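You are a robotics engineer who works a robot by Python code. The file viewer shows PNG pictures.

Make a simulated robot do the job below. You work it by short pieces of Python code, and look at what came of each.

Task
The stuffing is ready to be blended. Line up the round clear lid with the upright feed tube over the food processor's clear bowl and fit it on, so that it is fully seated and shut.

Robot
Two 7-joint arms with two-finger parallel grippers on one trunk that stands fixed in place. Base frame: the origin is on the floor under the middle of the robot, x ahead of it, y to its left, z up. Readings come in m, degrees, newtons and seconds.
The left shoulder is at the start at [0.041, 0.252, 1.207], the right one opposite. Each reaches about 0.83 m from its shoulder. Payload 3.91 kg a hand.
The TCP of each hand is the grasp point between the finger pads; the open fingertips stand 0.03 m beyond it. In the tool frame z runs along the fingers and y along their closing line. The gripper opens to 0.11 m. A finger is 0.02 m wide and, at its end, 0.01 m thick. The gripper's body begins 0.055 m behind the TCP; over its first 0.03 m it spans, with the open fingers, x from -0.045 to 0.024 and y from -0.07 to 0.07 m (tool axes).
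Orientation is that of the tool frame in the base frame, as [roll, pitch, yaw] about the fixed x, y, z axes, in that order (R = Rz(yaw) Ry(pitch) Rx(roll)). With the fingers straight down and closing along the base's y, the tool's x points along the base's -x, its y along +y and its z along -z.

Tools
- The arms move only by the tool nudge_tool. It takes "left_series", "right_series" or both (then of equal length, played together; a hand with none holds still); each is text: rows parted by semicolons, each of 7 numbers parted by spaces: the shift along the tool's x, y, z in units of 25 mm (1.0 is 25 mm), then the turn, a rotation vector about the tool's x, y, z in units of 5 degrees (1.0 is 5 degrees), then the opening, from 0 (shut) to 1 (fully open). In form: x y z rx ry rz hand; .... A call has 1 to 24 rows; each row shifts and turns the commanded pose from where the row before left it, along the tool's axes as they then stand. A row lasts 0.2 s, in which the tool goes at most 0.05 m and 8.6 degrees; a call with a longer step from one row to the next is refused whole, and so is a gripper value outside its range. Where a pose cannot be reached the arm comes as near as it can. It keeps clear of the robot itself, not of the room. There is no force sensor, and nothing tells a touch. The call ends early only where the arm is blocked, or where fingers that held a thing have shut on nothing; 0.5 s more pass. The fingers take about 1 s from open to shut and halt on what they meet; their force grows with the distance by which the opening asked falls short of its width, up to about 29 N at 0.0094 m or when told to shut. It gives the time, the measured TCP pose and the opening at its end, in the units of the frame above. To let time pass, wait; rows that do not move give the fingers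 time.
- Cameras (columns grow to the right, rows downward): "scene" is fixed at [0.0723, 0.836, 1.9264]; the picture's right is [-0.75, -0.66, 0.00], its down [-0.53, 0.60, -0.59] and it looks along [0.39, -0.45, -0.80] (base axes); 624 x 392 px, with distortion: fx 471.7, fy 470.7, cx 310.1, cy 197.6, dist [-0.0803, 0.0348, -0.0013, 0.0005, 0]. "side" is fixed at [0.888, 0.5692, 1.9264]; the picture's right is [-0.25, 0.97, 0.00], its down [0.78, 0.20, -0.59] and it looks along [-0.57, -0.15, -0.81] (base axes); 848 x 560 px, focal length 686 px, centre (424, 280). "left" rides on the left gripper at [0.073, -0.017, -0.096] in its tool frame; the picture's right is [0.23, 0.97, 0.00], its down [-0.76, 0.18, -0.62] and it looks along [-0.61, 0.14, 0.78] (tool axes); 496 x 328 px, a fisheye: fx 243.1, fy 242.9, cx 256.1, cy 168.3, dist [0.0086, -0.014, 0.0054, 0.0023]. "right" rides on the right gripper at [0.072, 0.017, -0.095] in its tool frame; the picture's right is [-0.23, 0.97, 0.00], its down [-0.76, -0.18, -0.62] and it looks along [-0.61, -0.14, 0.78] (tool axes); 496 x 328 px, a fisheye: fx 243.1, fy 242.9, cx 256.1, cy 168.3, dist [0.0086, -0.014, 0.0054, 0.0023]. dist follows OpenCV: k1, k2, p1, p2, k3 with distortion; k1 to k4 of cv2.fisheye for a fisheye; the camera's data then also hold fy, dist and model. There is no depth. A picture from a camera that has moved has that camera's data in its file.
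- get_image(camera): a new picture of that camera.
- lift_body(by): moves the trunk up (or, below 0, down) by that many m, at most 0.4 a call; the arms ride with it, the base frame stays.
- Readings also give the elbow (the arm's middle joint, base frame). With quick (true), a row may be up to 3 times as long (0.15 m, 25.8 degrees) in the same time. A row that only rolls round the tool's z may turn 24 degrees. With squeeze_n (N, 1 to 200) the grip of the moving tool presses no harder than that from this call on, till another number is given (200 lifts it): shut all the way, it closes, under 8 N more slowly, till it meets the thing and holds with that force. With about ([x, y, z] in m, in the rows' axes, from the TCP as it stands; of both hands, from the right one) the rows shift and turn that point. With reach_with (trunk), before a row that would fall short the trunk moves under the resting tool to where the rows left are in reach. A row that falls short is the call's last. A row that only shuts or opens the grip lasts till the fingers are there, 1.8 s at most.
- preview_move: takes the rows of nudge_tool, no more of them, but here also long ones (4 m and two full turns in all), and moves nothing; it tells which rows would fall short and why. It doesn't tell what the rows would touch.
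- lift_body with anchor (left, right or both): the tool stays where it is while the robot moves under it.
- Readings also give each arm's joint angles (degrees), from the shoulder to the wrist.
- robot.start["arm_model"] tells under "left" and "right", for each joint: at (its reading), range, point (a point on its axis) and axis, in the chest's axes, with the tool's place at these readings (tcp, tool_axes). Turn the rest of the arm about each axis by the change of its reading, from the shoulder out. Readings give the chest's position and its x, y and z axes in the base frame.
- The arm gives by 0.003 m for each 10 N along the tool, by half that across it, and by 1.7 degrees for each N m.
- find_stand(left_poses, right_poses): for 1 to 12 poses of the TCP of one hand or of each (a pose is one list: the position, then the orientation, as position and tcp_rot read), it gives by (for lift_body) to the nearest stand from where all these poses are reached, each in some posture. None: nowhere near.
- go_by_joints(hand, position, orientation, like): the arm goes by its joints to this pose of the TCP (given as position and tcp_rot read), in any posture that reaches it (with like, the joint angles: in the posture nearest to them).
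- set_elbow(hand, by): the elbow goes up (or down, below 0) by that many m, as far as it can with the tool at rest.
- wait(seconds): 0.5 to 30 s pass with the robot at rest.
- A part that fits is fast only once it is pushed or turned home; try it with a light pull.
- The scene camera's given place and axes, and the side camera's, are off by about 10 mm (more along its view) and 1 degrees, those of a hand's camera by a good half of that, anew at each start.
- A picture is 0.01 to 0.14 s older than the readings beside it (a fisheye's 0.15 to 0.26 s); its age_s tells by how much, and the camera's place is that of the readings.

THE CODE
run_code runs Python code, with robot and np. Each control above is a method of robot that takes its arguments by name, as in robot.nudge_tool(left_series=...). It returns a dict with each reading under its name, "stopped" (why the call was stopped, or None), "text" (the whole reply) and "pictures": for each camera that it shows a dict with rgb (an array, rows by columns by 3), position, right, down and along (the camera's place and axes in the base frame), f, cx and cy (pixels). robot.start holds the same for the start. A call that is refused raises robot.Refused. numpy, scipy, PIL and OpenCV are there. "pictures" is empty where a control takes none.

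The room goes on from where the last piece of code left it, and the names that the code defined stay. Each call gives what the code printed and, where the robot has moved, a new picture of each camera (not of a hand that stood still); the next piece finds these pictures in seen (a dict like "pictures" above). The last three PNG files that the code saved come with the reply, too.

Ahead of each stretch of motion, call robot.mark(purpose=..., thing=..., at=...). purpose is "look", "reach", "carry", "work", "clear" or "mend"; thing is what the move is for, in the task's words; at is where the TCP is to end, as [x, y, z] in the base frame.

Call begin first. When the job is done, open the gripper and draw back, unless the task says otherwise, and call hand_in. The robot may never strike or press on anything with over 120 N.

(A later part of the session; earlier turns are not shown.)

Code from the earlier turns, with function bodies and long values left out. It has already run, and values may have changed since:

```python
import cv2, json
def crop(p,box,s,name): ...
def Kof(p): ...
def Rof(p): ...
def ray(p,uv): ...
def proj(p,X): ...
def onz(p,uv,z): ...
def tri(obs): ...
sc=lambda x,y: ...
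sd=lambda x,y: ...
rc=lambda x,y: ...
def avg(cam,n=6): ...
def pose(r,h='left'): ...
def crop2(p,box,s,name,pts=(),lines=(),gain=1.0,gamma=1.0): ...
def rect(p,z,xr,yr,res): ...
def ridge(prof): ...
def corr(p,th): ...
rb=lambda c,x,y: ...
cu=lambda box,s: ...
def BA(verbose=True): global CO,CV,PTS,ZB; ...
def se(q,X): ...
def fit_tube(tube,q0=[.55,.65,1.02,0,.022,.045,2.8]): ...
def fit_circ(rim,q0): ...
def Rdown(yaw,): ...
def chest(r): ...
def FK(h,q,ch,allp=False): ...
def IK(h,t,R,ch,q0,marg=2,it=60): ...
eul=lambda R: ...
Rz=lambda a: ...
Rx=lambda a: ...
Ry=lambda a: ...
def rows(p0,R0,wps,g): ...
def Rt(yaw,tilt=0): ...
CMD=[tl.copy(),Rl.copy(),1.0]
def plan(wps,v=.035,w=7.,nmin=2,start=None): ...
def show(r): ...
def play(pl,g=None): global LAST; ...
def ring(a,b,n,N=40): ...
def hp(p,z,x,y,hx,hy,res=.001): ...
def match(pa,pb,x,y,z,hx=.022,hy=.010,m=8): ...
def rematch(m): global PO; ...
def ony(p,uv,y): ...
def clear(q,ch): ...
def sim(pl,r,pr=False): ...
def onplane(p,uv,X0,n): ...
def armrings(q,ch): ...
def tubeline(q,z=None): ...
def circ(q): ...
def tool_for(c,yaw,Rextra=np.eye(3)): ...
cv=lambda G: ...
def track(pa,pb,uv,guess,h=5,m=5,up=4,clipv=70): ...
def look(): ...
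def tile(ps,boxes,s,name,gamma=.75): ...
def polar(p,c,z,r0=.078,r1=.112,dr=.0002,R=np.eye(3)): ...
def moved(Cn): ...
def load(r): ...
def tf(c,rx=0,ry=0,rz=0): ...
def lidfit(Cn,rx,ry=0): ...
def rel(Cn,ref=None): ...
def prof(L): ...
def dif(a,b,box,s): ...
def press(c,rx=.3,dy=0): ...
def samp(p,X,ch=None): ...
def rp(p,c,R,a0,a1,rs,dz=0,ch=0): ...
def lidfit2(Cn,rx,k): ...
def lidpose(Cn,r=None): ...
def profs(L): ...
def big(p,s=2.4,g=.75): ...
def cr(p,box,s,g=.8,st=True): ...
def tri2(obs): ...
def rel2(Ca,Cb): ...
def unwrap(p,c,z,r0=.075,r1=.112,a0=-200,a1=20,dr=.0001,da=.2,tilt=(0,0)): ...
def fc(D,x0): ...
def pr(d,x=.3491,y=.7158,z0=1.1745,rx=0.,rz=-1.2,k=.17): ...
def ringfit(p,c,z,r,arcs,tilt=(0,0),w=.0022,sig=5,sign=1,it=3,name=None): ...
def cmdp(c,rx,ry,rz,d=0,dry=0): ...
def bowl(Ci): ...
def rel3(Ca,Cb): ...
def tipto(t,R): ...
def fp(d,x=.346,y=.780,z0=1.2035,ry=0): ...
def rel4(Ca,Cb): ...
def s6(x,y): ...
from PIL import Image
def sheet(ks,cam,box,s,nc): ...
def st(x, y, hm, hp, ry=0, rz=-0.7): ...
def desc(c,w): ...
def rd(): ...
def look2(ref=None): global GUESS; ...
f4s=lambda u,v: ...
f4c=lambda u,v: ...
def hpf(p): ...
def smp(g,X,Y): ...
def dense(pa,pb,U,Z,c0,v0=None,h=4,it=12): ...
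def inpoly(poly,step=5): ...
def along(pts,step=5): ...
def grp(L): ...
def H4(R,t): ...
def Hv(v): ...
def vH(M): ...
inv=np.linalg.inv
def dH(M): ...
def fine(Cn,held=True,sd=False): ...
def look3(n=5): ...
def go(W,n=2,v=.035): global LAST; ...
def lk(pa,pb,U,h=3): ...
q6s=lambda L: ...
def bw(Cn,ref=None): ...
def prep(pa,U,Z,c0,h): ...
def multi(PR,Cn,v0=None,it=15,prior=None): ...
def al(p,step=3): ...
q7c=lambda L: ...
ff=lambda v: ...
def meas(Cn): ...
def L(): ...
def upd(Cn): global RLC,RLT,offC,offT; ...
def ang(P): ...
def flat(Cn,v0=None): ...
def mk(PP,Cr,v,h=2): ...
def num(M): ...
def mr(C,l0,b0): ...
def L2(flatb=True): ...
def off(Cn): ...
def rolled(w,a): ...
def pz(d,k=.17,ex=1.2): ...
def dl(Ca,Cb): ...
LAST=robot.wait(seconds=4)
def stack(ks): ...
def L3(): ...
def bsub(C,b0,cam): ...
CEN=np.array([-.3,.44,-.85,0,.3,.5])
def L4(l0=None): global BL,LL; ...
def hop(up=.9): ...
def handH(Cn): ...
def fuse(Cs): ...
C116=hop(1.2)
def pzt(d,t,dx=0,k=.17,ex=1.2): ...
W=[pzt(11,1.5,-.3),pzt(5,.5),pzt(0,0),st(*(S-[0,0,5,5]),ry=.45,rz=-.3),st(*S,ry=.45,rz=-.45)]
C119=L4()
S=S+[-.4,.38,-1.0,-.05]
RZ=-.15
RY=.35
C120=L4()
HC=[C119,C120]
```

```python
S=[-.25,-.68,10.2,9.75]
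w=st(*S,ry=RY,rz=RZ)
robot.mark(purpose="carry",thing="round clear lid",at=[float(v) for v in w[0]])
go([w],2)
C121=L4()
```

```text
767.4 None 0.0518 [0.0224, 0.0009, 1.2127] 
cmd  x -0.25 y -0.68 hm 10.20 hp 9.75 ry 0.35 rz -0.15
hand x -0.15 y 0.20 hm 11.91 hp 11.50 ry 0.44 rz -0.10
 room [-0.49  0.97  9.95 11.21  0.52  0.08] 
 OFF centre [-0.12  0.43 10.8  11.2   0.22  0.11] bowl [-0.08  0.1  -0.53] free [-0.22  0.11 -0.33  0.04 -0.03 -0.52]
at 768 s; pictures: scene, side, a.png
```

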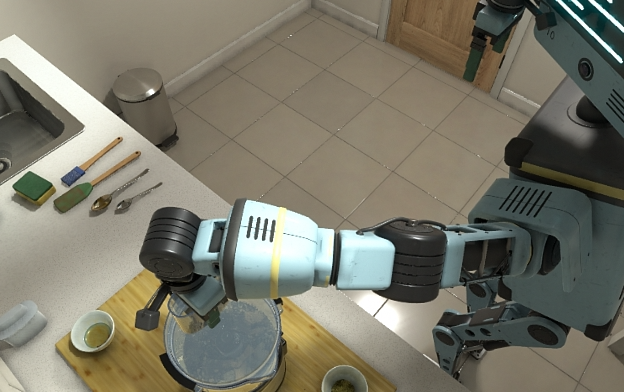

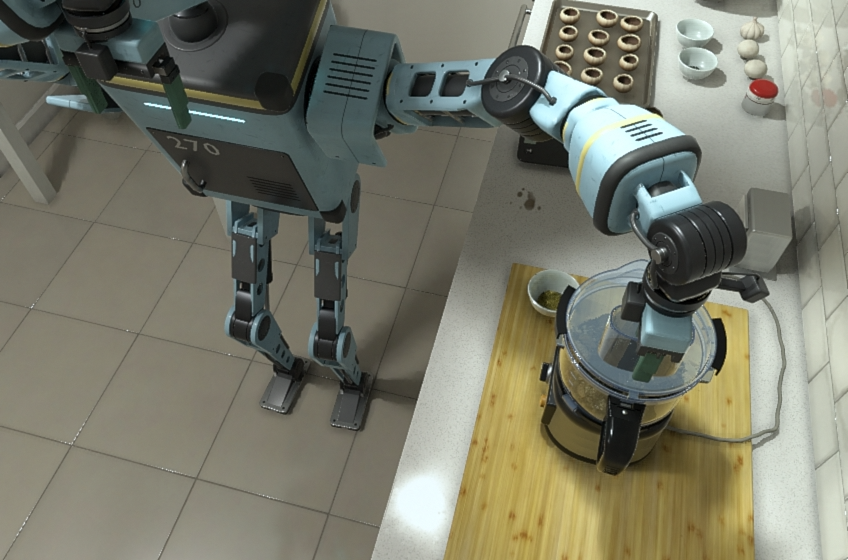

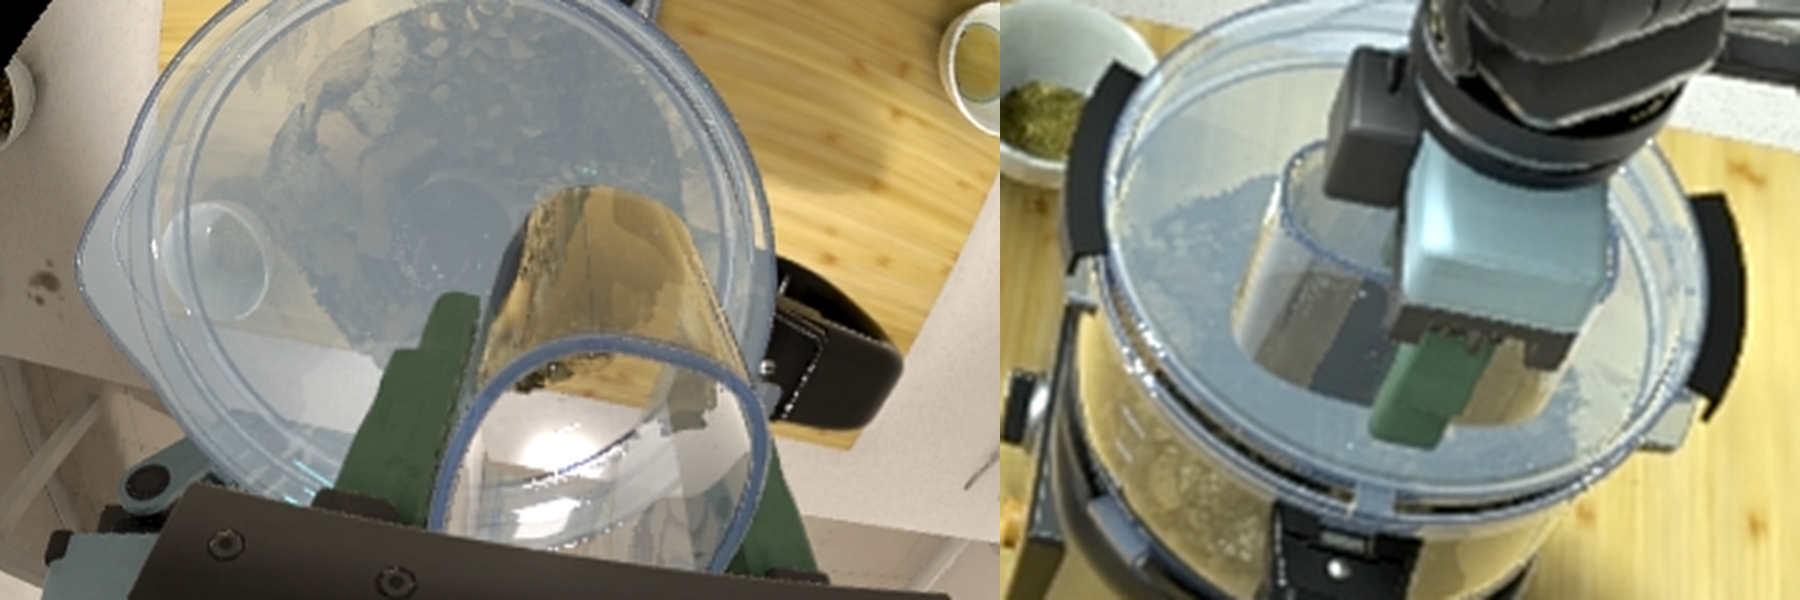

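```python
w2=rolled(w,.52)
go([w2],2)
C122=L4()
```

```text
768.4 None 0.0518 [0.0224, 0.0009, 1.2127] 
cmd  x -0.22 y -1.08 hm 10.20 hp 9.74 ry 0.34 rz 0.37
hand x -0.87 y -0.41 hm 9.54 hp 9.50 ry 0.34 rz 0.40
 room [-0.95  0.21  9.31 10.59  0.38  0.56] 
 OFF centre [-0.57 -0.34 10.16 10.59  0.08  0.59] bowl [-0.08  0.1  -0.53] free [-0.21  0.09 -0.3   0.05 -0.03 -0.51]
at 769 s; pictures: scene, side, a.png
```

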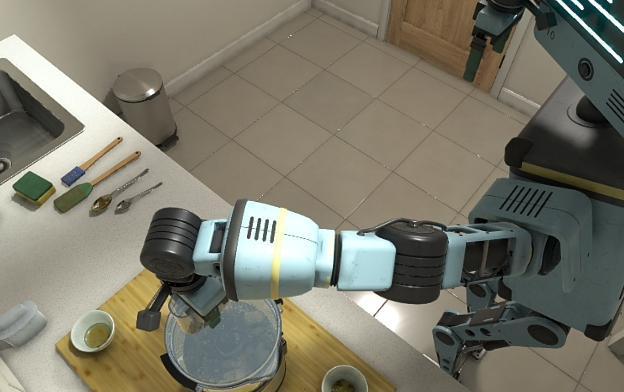

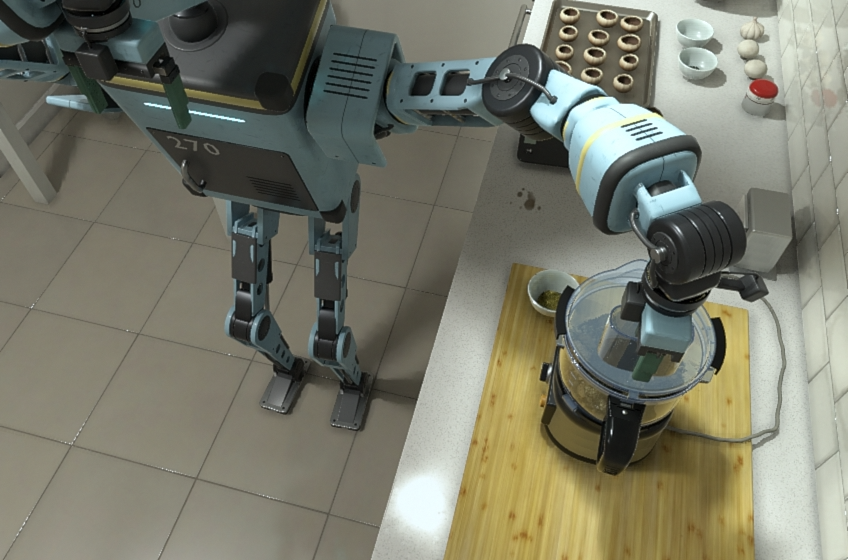

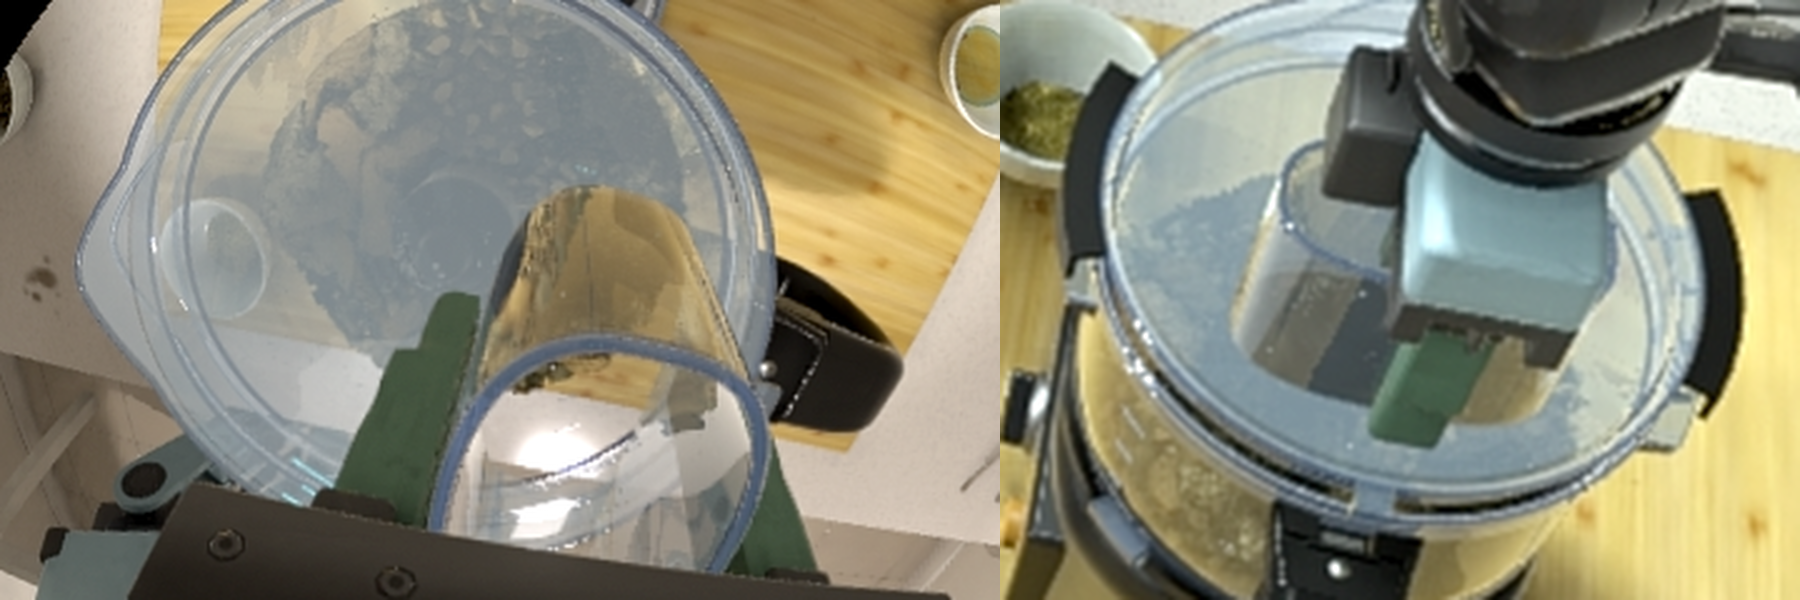

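```python
w3=rolled(w,.10);w3=(w3[0]+np.array([.00025,0,0]),w3[1])
go([w3],2)
C123=L4()
```

```text
769.6 None 0.0518 [0.0224, 0.0009, 1.2127] 
cmd  x 0.01 y -0.76 hm 10.20 hp 9.75 ry 0.35 rz -0.05
hand x -0.79 y 0.10 hm 9.93 hp 9.53 ry 0.34 rz -0.10
 room [-0.7   0.92  9.43 10.67  0.34  0.08] 
 OFF centre [-0.33  0.38 10.28 10.67  0.04  0.1 ] bowl [-0.08  0.09 -0.52] free [-0.2   0.07 -0.28  0.04 -0.02 -0.51]
at 770 s; pictures: scene, side, a.png
```

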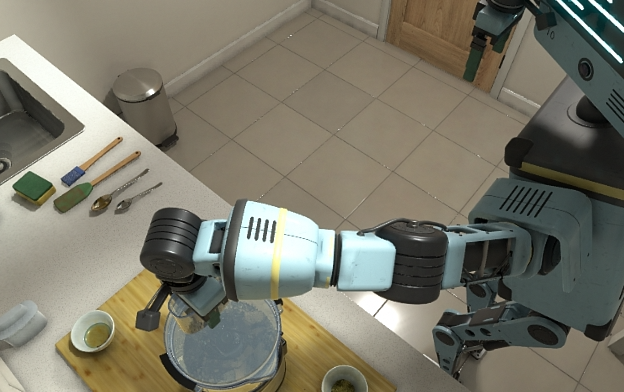

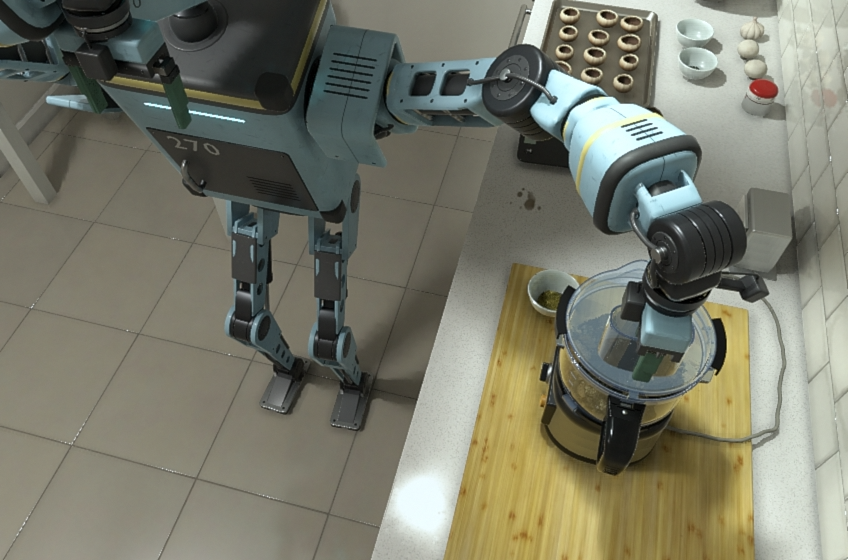

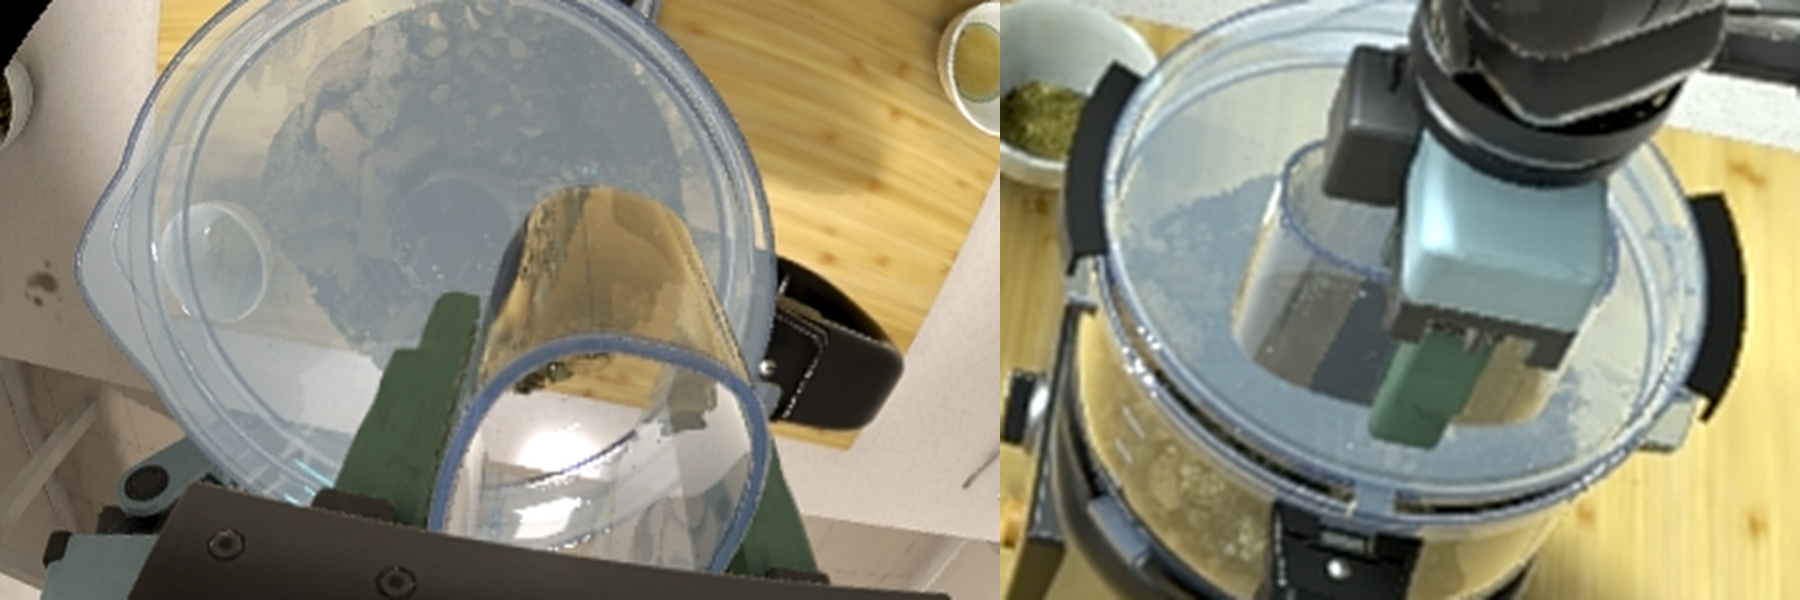

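```python
S=[.1,-.90,10.9,10.45]
w=st(*S,ry=.35,rz=-.05)
go([w],2)
C124=L4()
```

```text
770.8 None 0.0518 [0.0224, 0.0009, 1.2127] 
cmd  x 0.10 y -0.90 hm 10.90 hp 10.45 ry 0.35 rz -0.05
hand x 0.01 y -1.08 hm 11.51 hp 10.75 ry 0.34 rz -0.10
 room [ 0.19  0.42 10.66 12.02  0.31  0.07] 
 OFF centre [ 0.57 -0.11 11.51 12.01  0.01  0.1 ] bowl [-0.08  0.09 -0.52] free [-0.2   0.08 -0.29  0.04 -0.01 -0.51]
at 771 s; pictures: scene, side, a.png
```

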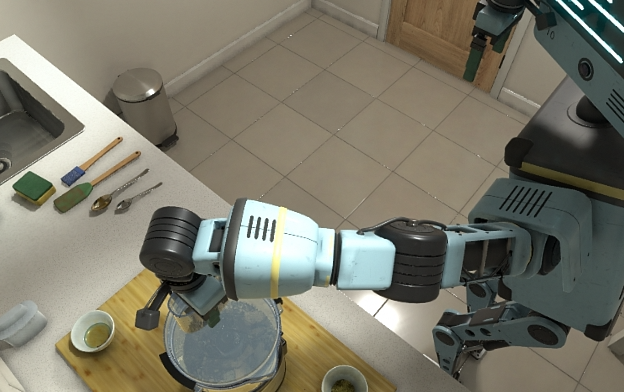

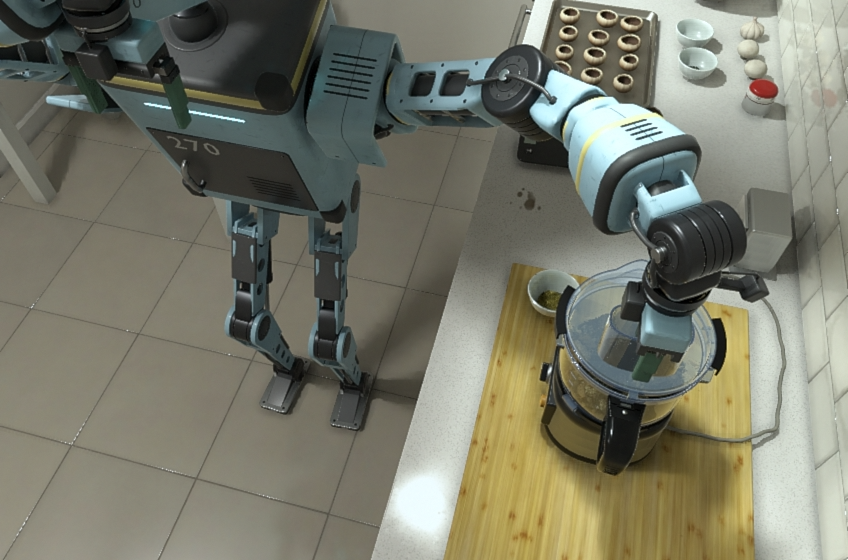

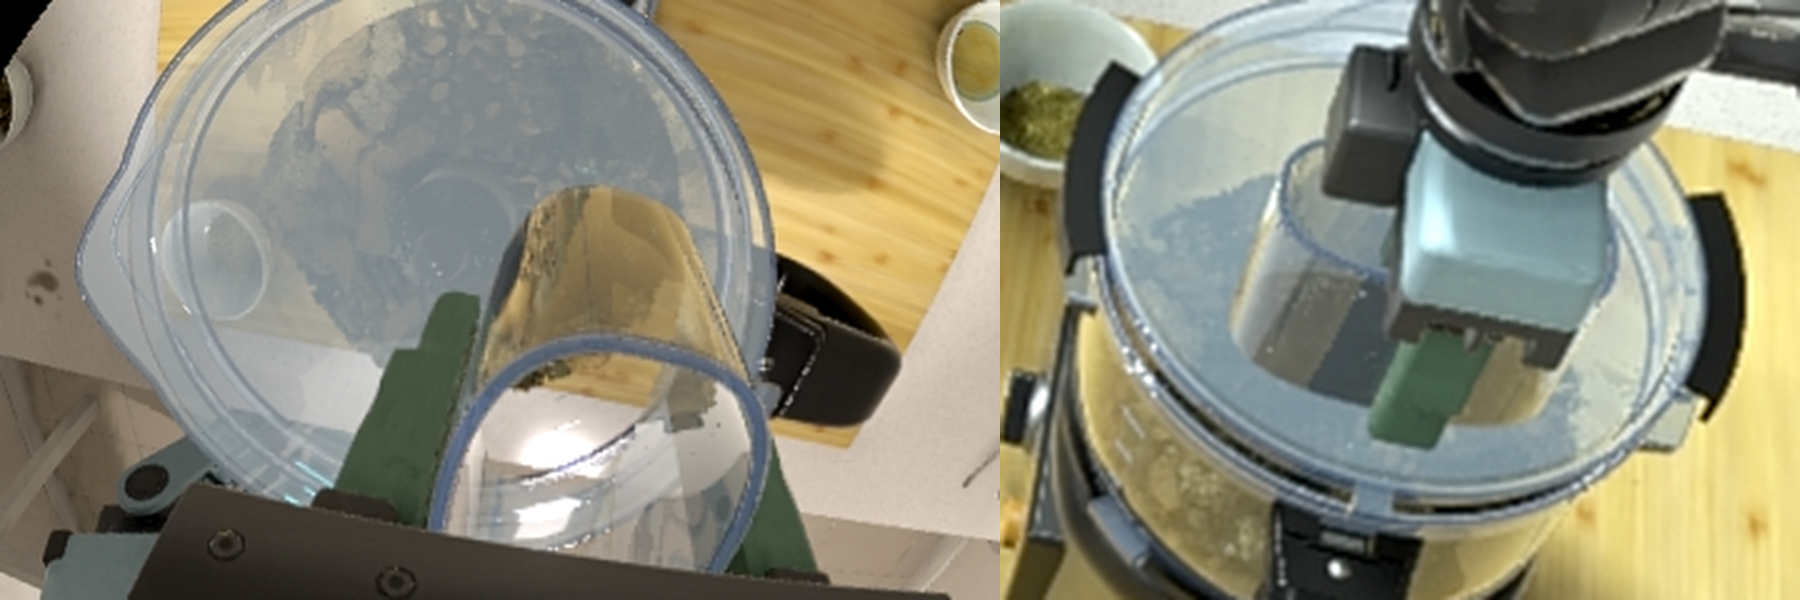

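```python
S=[-.1,-.86,10.2,9.7]
w=st(*S,ry=.45,rz=-.05)
go([w],2)
C125=L4()
```

```text
771.8 None 0.0518 [0.0223, 0.0009, 1.2127] 
cmd  x -0.10 y -0.86 hm 10.20 hp 9.70 ry 0.45 rz -0.05
hand x -0.49 y -1.40 hm 10.93 hp 10.53 ry 0.34 rz -0.10
 room [-0.29  0.04 10.07 11.38  0.29  0.09] 
 OFF centre [ 0.09 -0.5  10.92 11.38 -0.01  0.11] bowl [-0.08  0.1  -0.52] free [-0.19  0.08 -0.27  0.05 -0.01 -0.51]
at 772 s; pictures: scene, side, a.png
```

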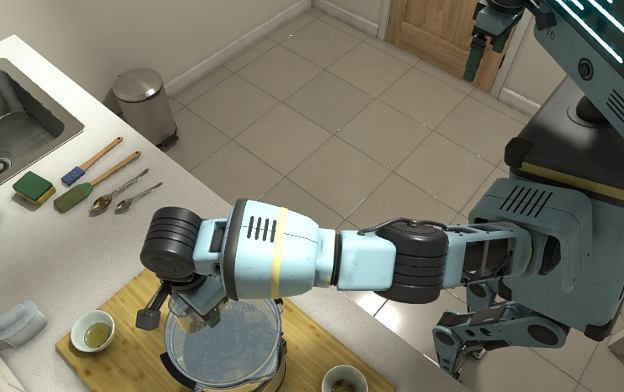

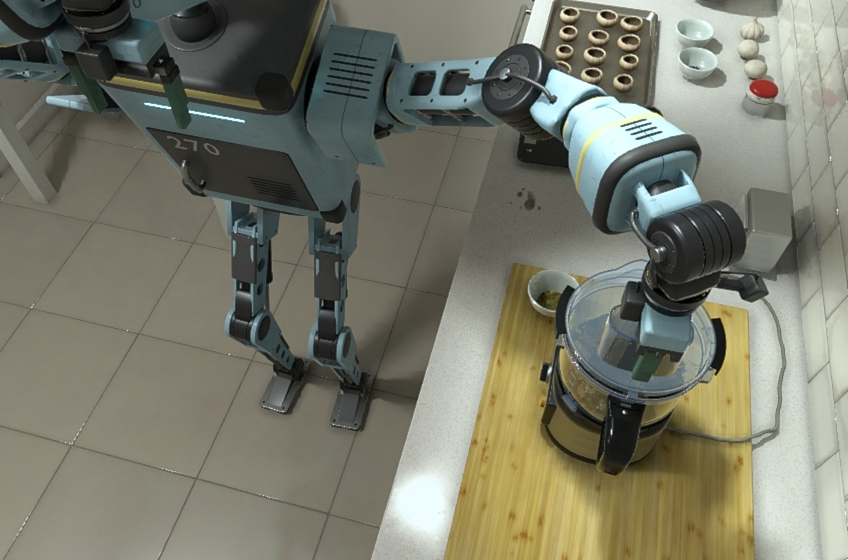

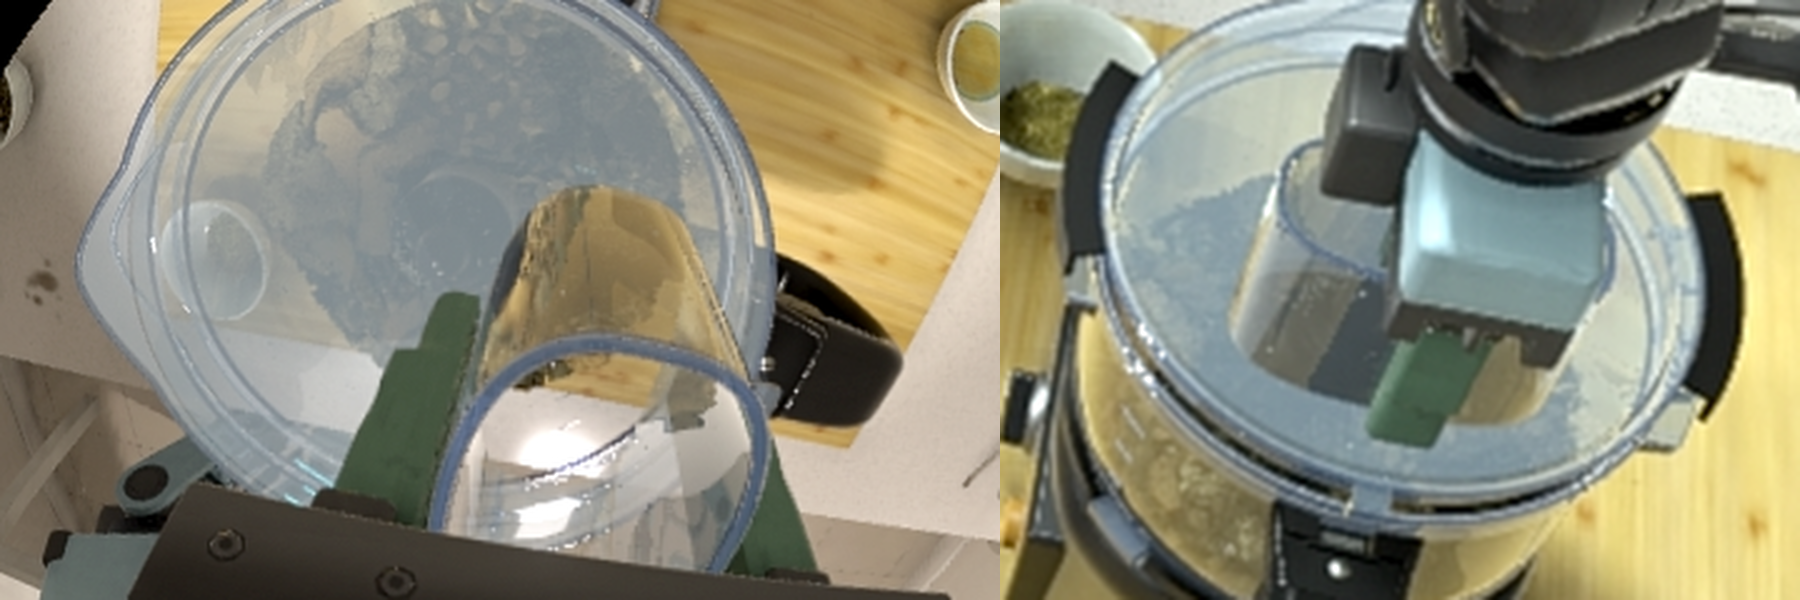

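```python
print(S,CMD[0],CMD[2],LAST['time'])
C126=L4()
```

```text
[-0.1, -0.86, 10.2, 9.7] [0.3945 0.7185 1.2146] 0.0 771.8
cmd  x -0.10 y -0.86 hm 10.20 hp 9.70 ry 0.45 rz -0.05
hand x -0.49 y -1.40 hm 10.93 hp 10.53 ry 0.34 rz -0.10
 room [-0.29  0.04 10.05 11.37  0.29  0.09] 
 OFF centre [ 0.09 -0.5  10.91 11.37 -0.01  0.11] bowl [-0.08  0.1  -0.52] free [-0.2   0.08 -0.29  0.05 -0.01 -0.51]
at 772 s; pictures: a.png
```

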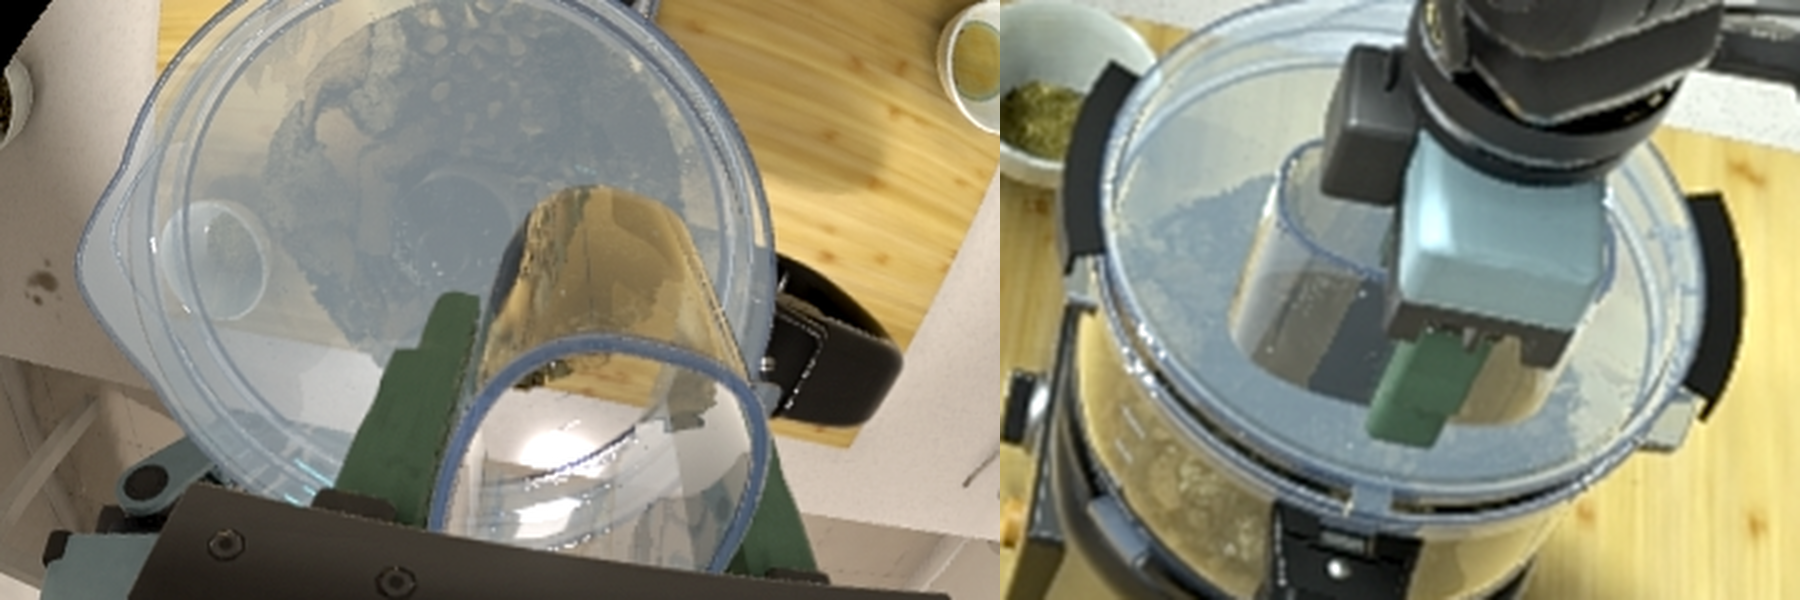

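```python
w2=rolled(w,-.45)
go([w2],2)
C127=L4()
```

```text
773.0 None 0.0518 [0.0224, 0.0009, 1.2127] 
cmd  x -0.12 y -0.51 hm 10.20 hp 9.71 ry 0.46 rz -0.50
hand x 0.23 y -0.04 hm 12.56 hp 11.07 ry 0.43 rz -0.60
 room [-0.73  0.47 10.39 10.62  0.57 -0.43] 
 OFF centre [-0.36 -0.07 11.25 10.62  0.27 -0.41] bowl [-0.08  0.1  -0.52] free [-0.19  0.07 -0.28  0.07 -0.04 -0.52]
at 774 s; pictures: scene, side, a.png
```

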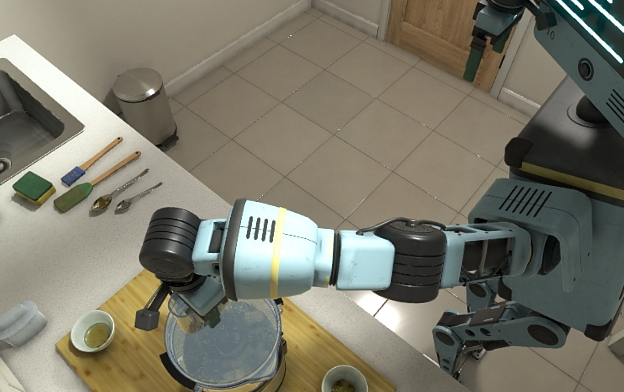

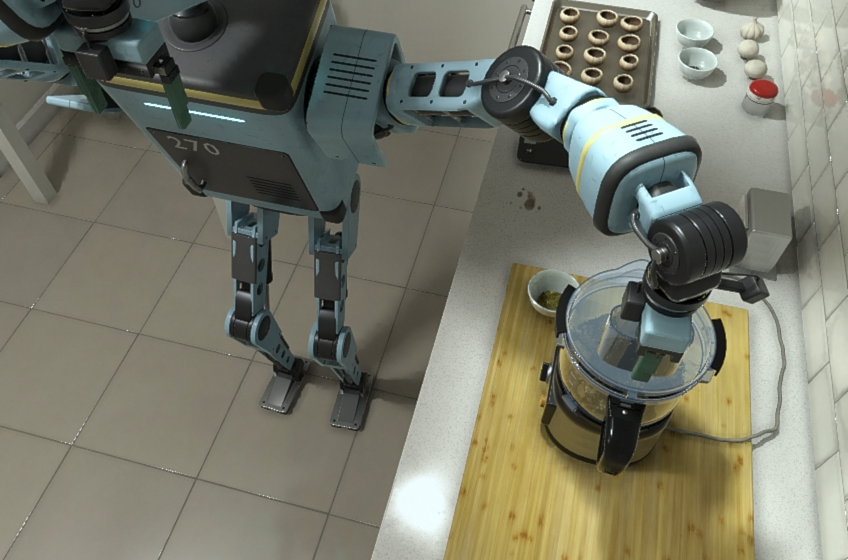

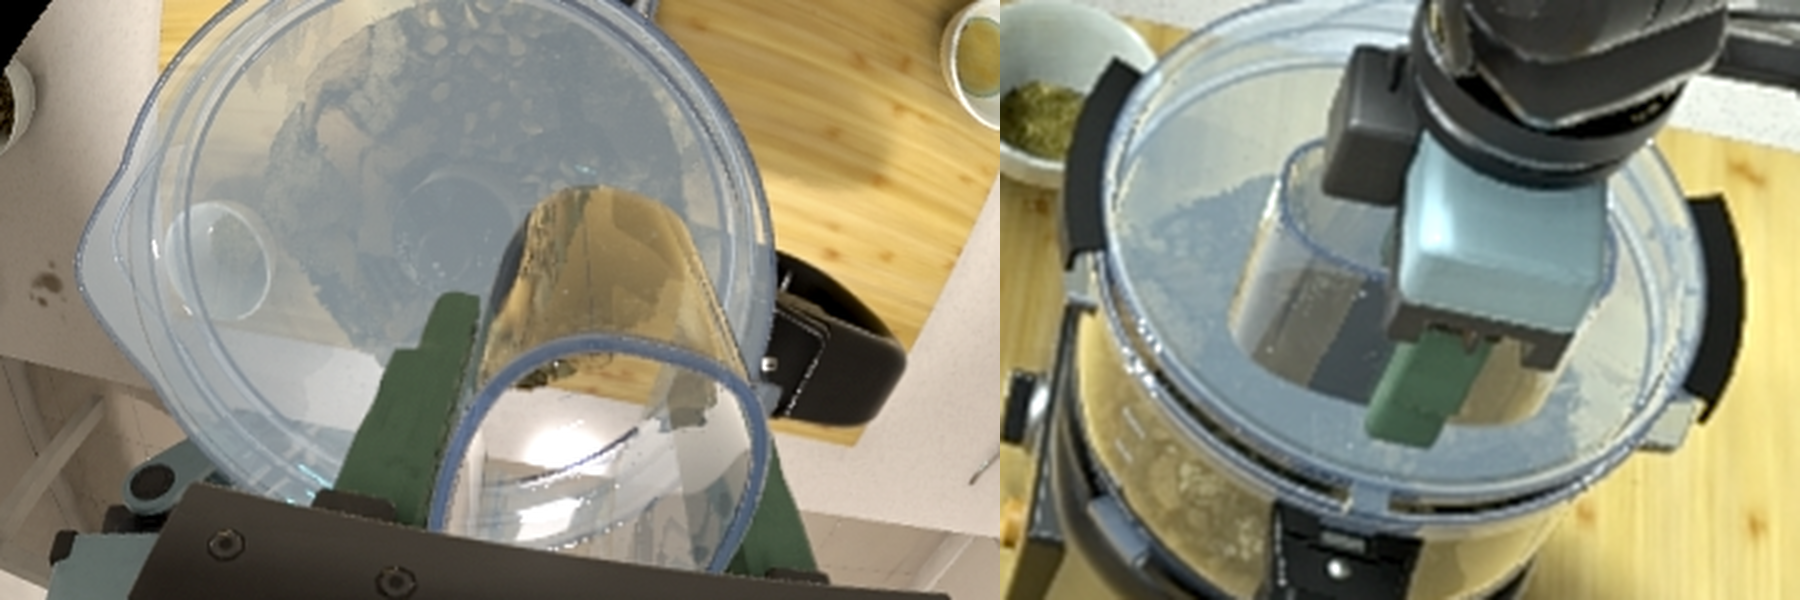

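```python
robot.mark(purpose="carry",thing="round clear lid",at=[float(v) for v in CMD[0]])
r=robot.nudge_tool(left_series="0 0 0 0 0 0 0.7");LAST=r;CMD[2]=.7
print(r['time'],r['stopped'],r['left_gripper_width'])
C128=L4(C116['lb'][0].copy())
```

```text
774.1 None 0.0768
 room [-0.48  0.61 -0.92  0.04  0.23 -0.39] 
 OFF centre [-0.1   0.03 -0.07  0.04 -0.07 -0.36] bowl [-0.08  0.13 -0.53] free [-0.21  0.14 -0.27  0.03 -0.01 -0.52]
at 774 s; pictures: scene, left, side, a.png
```

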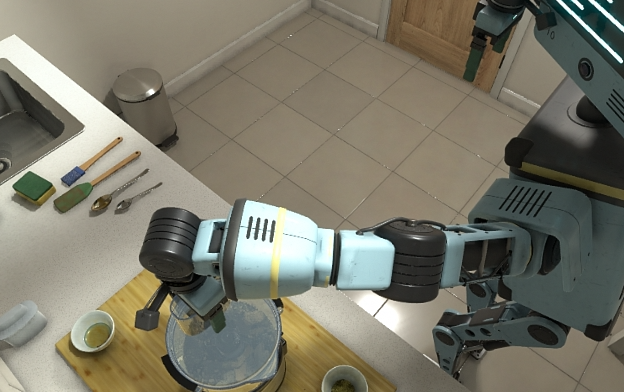

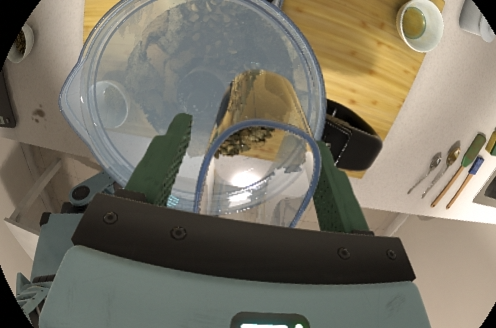

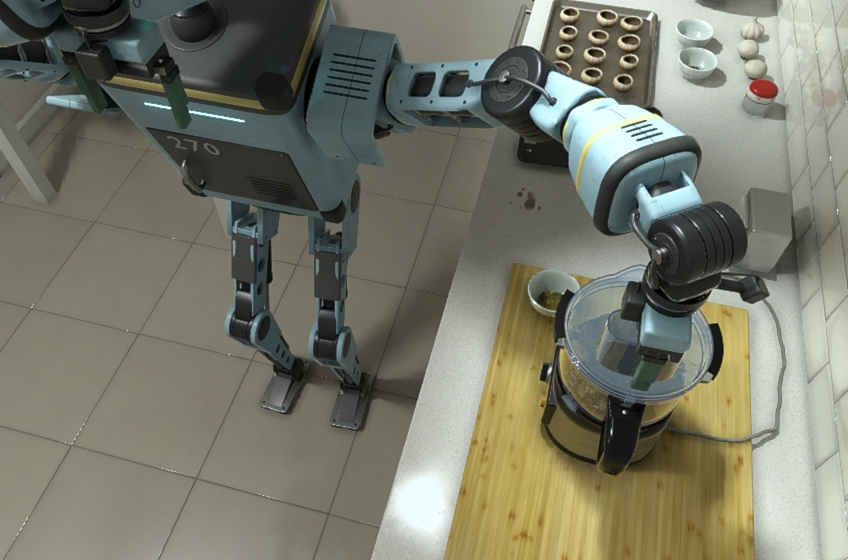

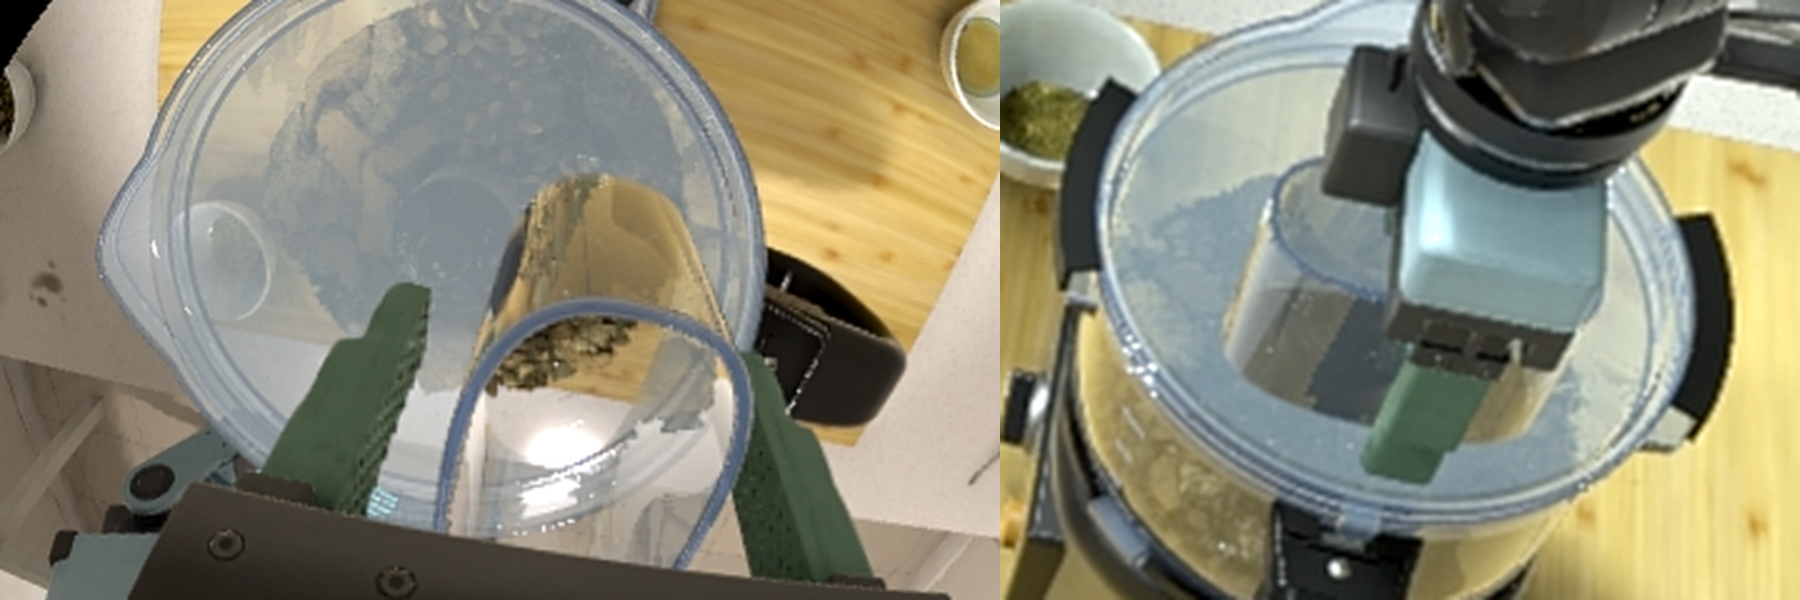

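```python
import re
ks=sorted([k for k in globals() if re.fullmatch(r'C\d+',k) and isinstance(globals()[k],dict)],key=lambda s:int(s[1:]))
for k in ks:
    C=globals()[k]
    o=C.get('o')
    if o is None and 'lb' in C:
        try: l,b=C['lb'];o=num(inv(Hv(b))@Hv(l))-CEN
        except Exception as e: o=None
    lf=C.get('left')
    print(k,None if o is None else np.round(o,2),None if lf is None else np.round(lf.get('position',[0,0,0]),3))
print(CEN)
```

```text
C5 None [0.581 0.59  1.362]
C6 None [0.38  0.8   1.337]
C7 None [0.38  0.797 1.316]
C8 None [0.381 0.798 1.314]
C9 None [0.381 0.801 1.312]
C10 None [0.38  0.801 1.318]
C11 None [0.378 0.801 1.316]
C12 None [0.382 0.805 1.311]
C13 None [0.382 0.801 1.312]
C14 None [0.379 0.805 1.312]
C15 None [0.379 0.803 1.313]
C16 None [0.381 0.799 1.313]
C17 None [0.381 0.802 1.31 ]
C18 None [0.378 0.803 1.31 ]
C19 None [0.378 0.801 1.311]
C20 None [0.379 0.799 1.312]
C21 None [0.38  0.801 1.313]
C22 None [0.377 0.802 1.313]
C23 None [0.378 0.797 1.317]
C24 None [0.379 0.802 1.303]
C25 None [0.378 0.802 1.304]
C26 None [0.377 0.799 1.309]
C27 None [0.38  0.801 1.304]
C28 None [0.379 0.799 1.305]
C29 None [0.376 0.794 1.31 ]
C30 None [0.378 0.794 1.31 ]
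C31 None [0.378 0.796 1.308]
C32 None [0.378 0.797 1.305]
C33 None [0.329 0.725 1.322]
C34 None [0.33  0.735 1.305]
C35 None [0.329 0.734 1.305]
C36 None [0.329 0.731 1.306]
C37 None [0.329 0.729 1.307]
C38 None [0.329 0.73  1.306]
C39 None [0.378 0.797 1.304]
C40 None [0.378 0.793 1.31 ]
C41 None [0.379 0.792 1.308]
C42 None [0.378 0.792 1.308]
C43 None [0.378 0.792 1.309]
C44 None [0.373 0.792 1.311]
C45 None [0.373 0.792 1.311]
C46 None [0.373 0.793 1.312]
C47 None [0.378 0.79  1.309]
C48 None [0.379 0.79  1.308]
C49 None [0.378 0.789 1.31 ]
C50 None [0.378 0.79  1.309]
C51 None [0.378 0.794 1.309]
C52 None [0.379 0.791 1.307]
C53 None [0.377 0.791 1.307]
C54 None [0.378 0.791 1.307]
C55 None [0.378 0.792 1.307]
C56 None [0.33  0.844 1.316]
C57 None [0.329 0.849 1.311]
C58 None [0.331 0.849 1.311]
C59 None [0.331 0.849 1.311]
C60 None [0.303 0.843 1.316]
C61 None [0.304 0.846 1.311]
C62 None [0.303 0.846 1.312]
C63 None [0.304 0.844 1.319]
C64 None [0.368 0.85  1.342]
C65 None [0.376 0.802 1.316]
C66 None [0.379 0.793 1.309]
C67 None [0.378 0.794 1.31 ]
C68 None [0.377 0.795 1.312]
C69 None [0.379 0.794 1.31 ]
C70 None [0.38  0.799 1.309]
C71 [-0.02 -0.63 -4.58  4.83 -0.18 -0.69] [0.377 0.784 1.316]
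C72 [ 0.04 -0.43 -4.43  3.36 -0.04 -0.76] [0.377 0.785 1.317]
C73 [ 0.25 -0.41 -3.08  0.13  0.1  -0.69] [0.379 0.79  1.313]
C74 [ 0.26 -0.46 -2.97  1.96 -0.1  -0.62] [0.379 0.789 1.313]
C75 [-0.15 -0.24 -2.96  4.16  0.08 -0.49] [0.377 0.788 1.317]
C76 [ 0.69 -0.06 -1.65  2.19 -0.5  -1.2 ] [0.383 0.788 1.316]
C77 None [0.378 0.794 1.324]
C78 [-0.49  0.02  0.08  2.11 -0.4   0.22] [0.377 0.792 1.315]
C79 [0.12 0.84 4.32 3.93 0.5  0.24] [0.38  0.794 1.317]
C80 [-0.01  0.74  0.31  1.31  0.59 -0.14] [0.379 0.793 1.314]
C81 [ 0.51  0.36  2.21  1.87  0.17 -0.14] [0.38  0.793 1.315]
C82 [ 0.44  0.09  0.78  0.42  0.14 -0.16] [0.379 0.792 1.314]
C83 [-0.17 -0.39  1.03  0.7   0.2  -0.1 ] [0.379 0.793 1.314]
C84 [-0.19 -0.39 -0.41  0.06  0.12 -0.08] [0.378 0.792 1.313]
C85 [-0.37  0.44  0.45  0.65  0.09 -0.1 ] [0.379 0.792 1.314]
C86 [-0.36  0.44  0.43  0.66  0.1  -0.1 ] [0.379 0.792 1.314]
C87 [-0.07 -0.66  0.82  0.99  0.04 -0.12] [0.378 0.792 1.314]
C88 [-0.36  0.08 -0.07  0.13  0.2  -0.17] [0.377 0.793 1.313]
C89 [-0.24  0.12 -0.1   0.05  0.18 -0.13] [0.377 0.793 1.313]
C90 [-0.01  0.49 -0.16 -0.61  0.15 -0.15] [0.378 0.793 1.312]
C91 [ 0.44 -0.42 -0.2   0.11  0.17 -0.13] [0.378 0.791 1.313]
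C92 [-0.09  0.6   1.13  1.3   0.08 -0.08] [0.378 0.793 1.314]
C93 [-0.17 -0.19 -0.06  0.03 -0.03  0.36] [0.377 0.792 1.313]
C94 [-0.28 -0.26 -0.07  0.01 -0.08  0.38] [0.376 0.792 1.314]
C95 [-0.09 -0.55 -5.95 -0.04 -0.03  0.74] [0.376 0.791 1.31 ]
C96 [ 0.12 -0.51 -4.06  0.46 -0.26  0.72] [0.376 0.793 1.309]
C97 [ 0.43 -0.57 -2.3   2.34 -0.23  0.64] [0.378 0.793 1.312]
C98 [ 0.35 -0.23 -1.15  1.95 -0.39  0.36] [0.378 0.795 1.311]
C99 [ 0.5   0.02  1.81  2.29 -0.31  0.34] [0.374 0.796 1.312]
C100 [ 0.6  -0.5   0.91  4.28  0.08  1.05] [0.378 0.794 1.313]
C101 [ 0.42 -0.3   0.45 10.93  0.19  0.94] [0.379 0.79  1.319]
C102 [ 0.63  0.03  2.44  6.1  -0.07  0.59] [0.377 0.796 1.315]
C103 [ 0.65 -0.14  2.62  6.18 -0.22  0.67] [0.377 0.794 1.315]
C104 [ 0.63  0.08  4.19  7.22 -0.5   0.49] [0.377 0.796 1.316]
C105 [ 0.38  0.5   3.68  5.5  -0.05  0.83] [0.377 0.795 1.314]
C106 [ 0.65 -0.67  0.22  2.93 -0.11  5.24] [0.371 0.796 1.311]
C107 [-0.03 -0.8  -2.08  0.97  0.11  5.24] [0.371 0.794 1.31 ]
C108 [ 0.   -0.78 -2.45  0.94  0.05  5.31] [0.37  0.795 1.309]
C109 [ 0.22 -0.66 -1.78  1.04 -0.05  5.35] [0.37  0.795 1.309]
C110 [ 0.34  0.28  1.63  3.01 -0.1   0.13] [0.377 0.797 1.313]
C111 [-0.5   0.33  0.04  0.17  0.15  0.21] [0.378 0.796 1.31 ]
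C112 [0.64 0.19 0.52 0.89 0.04 0.5 ] [0.377 0.796 1.31 ]
C113 [ 0.15 -0.21 -0.02  0.08  0.1   0.48] [0.378 0.796 1.31 ]
C114 [ 0.16 -0.2  -0.06  0.07  0.11  0.48] [0.378 0.796 1.31 ]
C115 [ 0.17 -0.21 -0.1   0.08  0.09  0.47] [0.378 0.796 1.31 ]
C116 [0.47 0.03 0.06 0.18 0.07 0.53] [0.378 0.796 1.31 ]
C117 [0.49 0.08 0.01 0.18 0.32 0.55] [0.377 0.797 1.309]
C118 [0.58 0.11 0.13 0.28 0.68 0.54] [0.38  0.797 1.309]
C119 [ 0.52 -0.4  10.56  9.6   0.17 -0.44] [0.38  0.796 1.318]
C120 [-0.49 -0.14  9.16  9.62  0.23  0.12] [0.378 0.796 1.317]
C121 [-0.12  0.43 10.8  11.2   0.22  0.11] [0.379 0.795 1.319]
C122 [-0.57 -0.34 10.16 10.59  0.08  0.59] [0.376 0.797 1.32 ]
C123 [-0.33  0.38 10.28 10.67  0.04  0.1 ] [0.378 0.796 1.319]
C124 [ 0.57 -0.11 11.51 12.01  0.01  0.1 ] [0.378 0.795 1.322]
C125 [ 0.09 -0.5  10.92 11.38 -0.01  0.11] [0.379 0.795 1.32 ]
C126 [ 0.09 -0.5  10.91 11.37 -0.01  0.11] [0.379 0.795 1.32 ]
C127 [-0.36 -0.07 11.25 10.62  0.27 -0.41] [0.379 0.795 1.319]
C128 [-0.1   0.03 -0.07  0.04 -0.07 -0.36] [0.379 0.795 1.319]
[-0.3   0.44 -0.85  0.    0.3   0.5 ]
at 774 s; pictures: none, as the robot has not moved
```

```python
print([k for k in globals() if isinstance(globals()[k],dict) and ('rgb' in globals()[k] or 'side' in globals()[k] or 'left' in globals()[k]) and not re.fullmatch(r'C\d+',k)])
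ims=[cr(globals()[k]['left'],(0,0,496,328),1.8) for k in('C5','C33','C64','C60')]
Image.fromarray(np.vstack([np.hstack(ims[:2]),np.hstack(ims[2:])])).save('a.png')
s0=robot.start['pictures']
Image.fromarray(np.hstack([cv2.resize(s0['side']['rgb'],None,fx=1.2,fy=1.2),cv2.resize(s0['scene']['rgb'],(1070,672))])).save('b.png')
```

```text
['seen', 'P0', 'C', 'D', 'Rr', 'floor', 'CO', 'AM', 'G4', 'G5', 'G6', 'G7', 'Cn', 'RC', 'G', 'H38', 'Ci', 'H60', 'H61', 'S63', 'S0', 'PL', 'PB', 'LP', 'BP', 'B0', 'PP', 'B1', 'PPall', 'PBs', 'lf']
at 774 s; pictures: a.png
```

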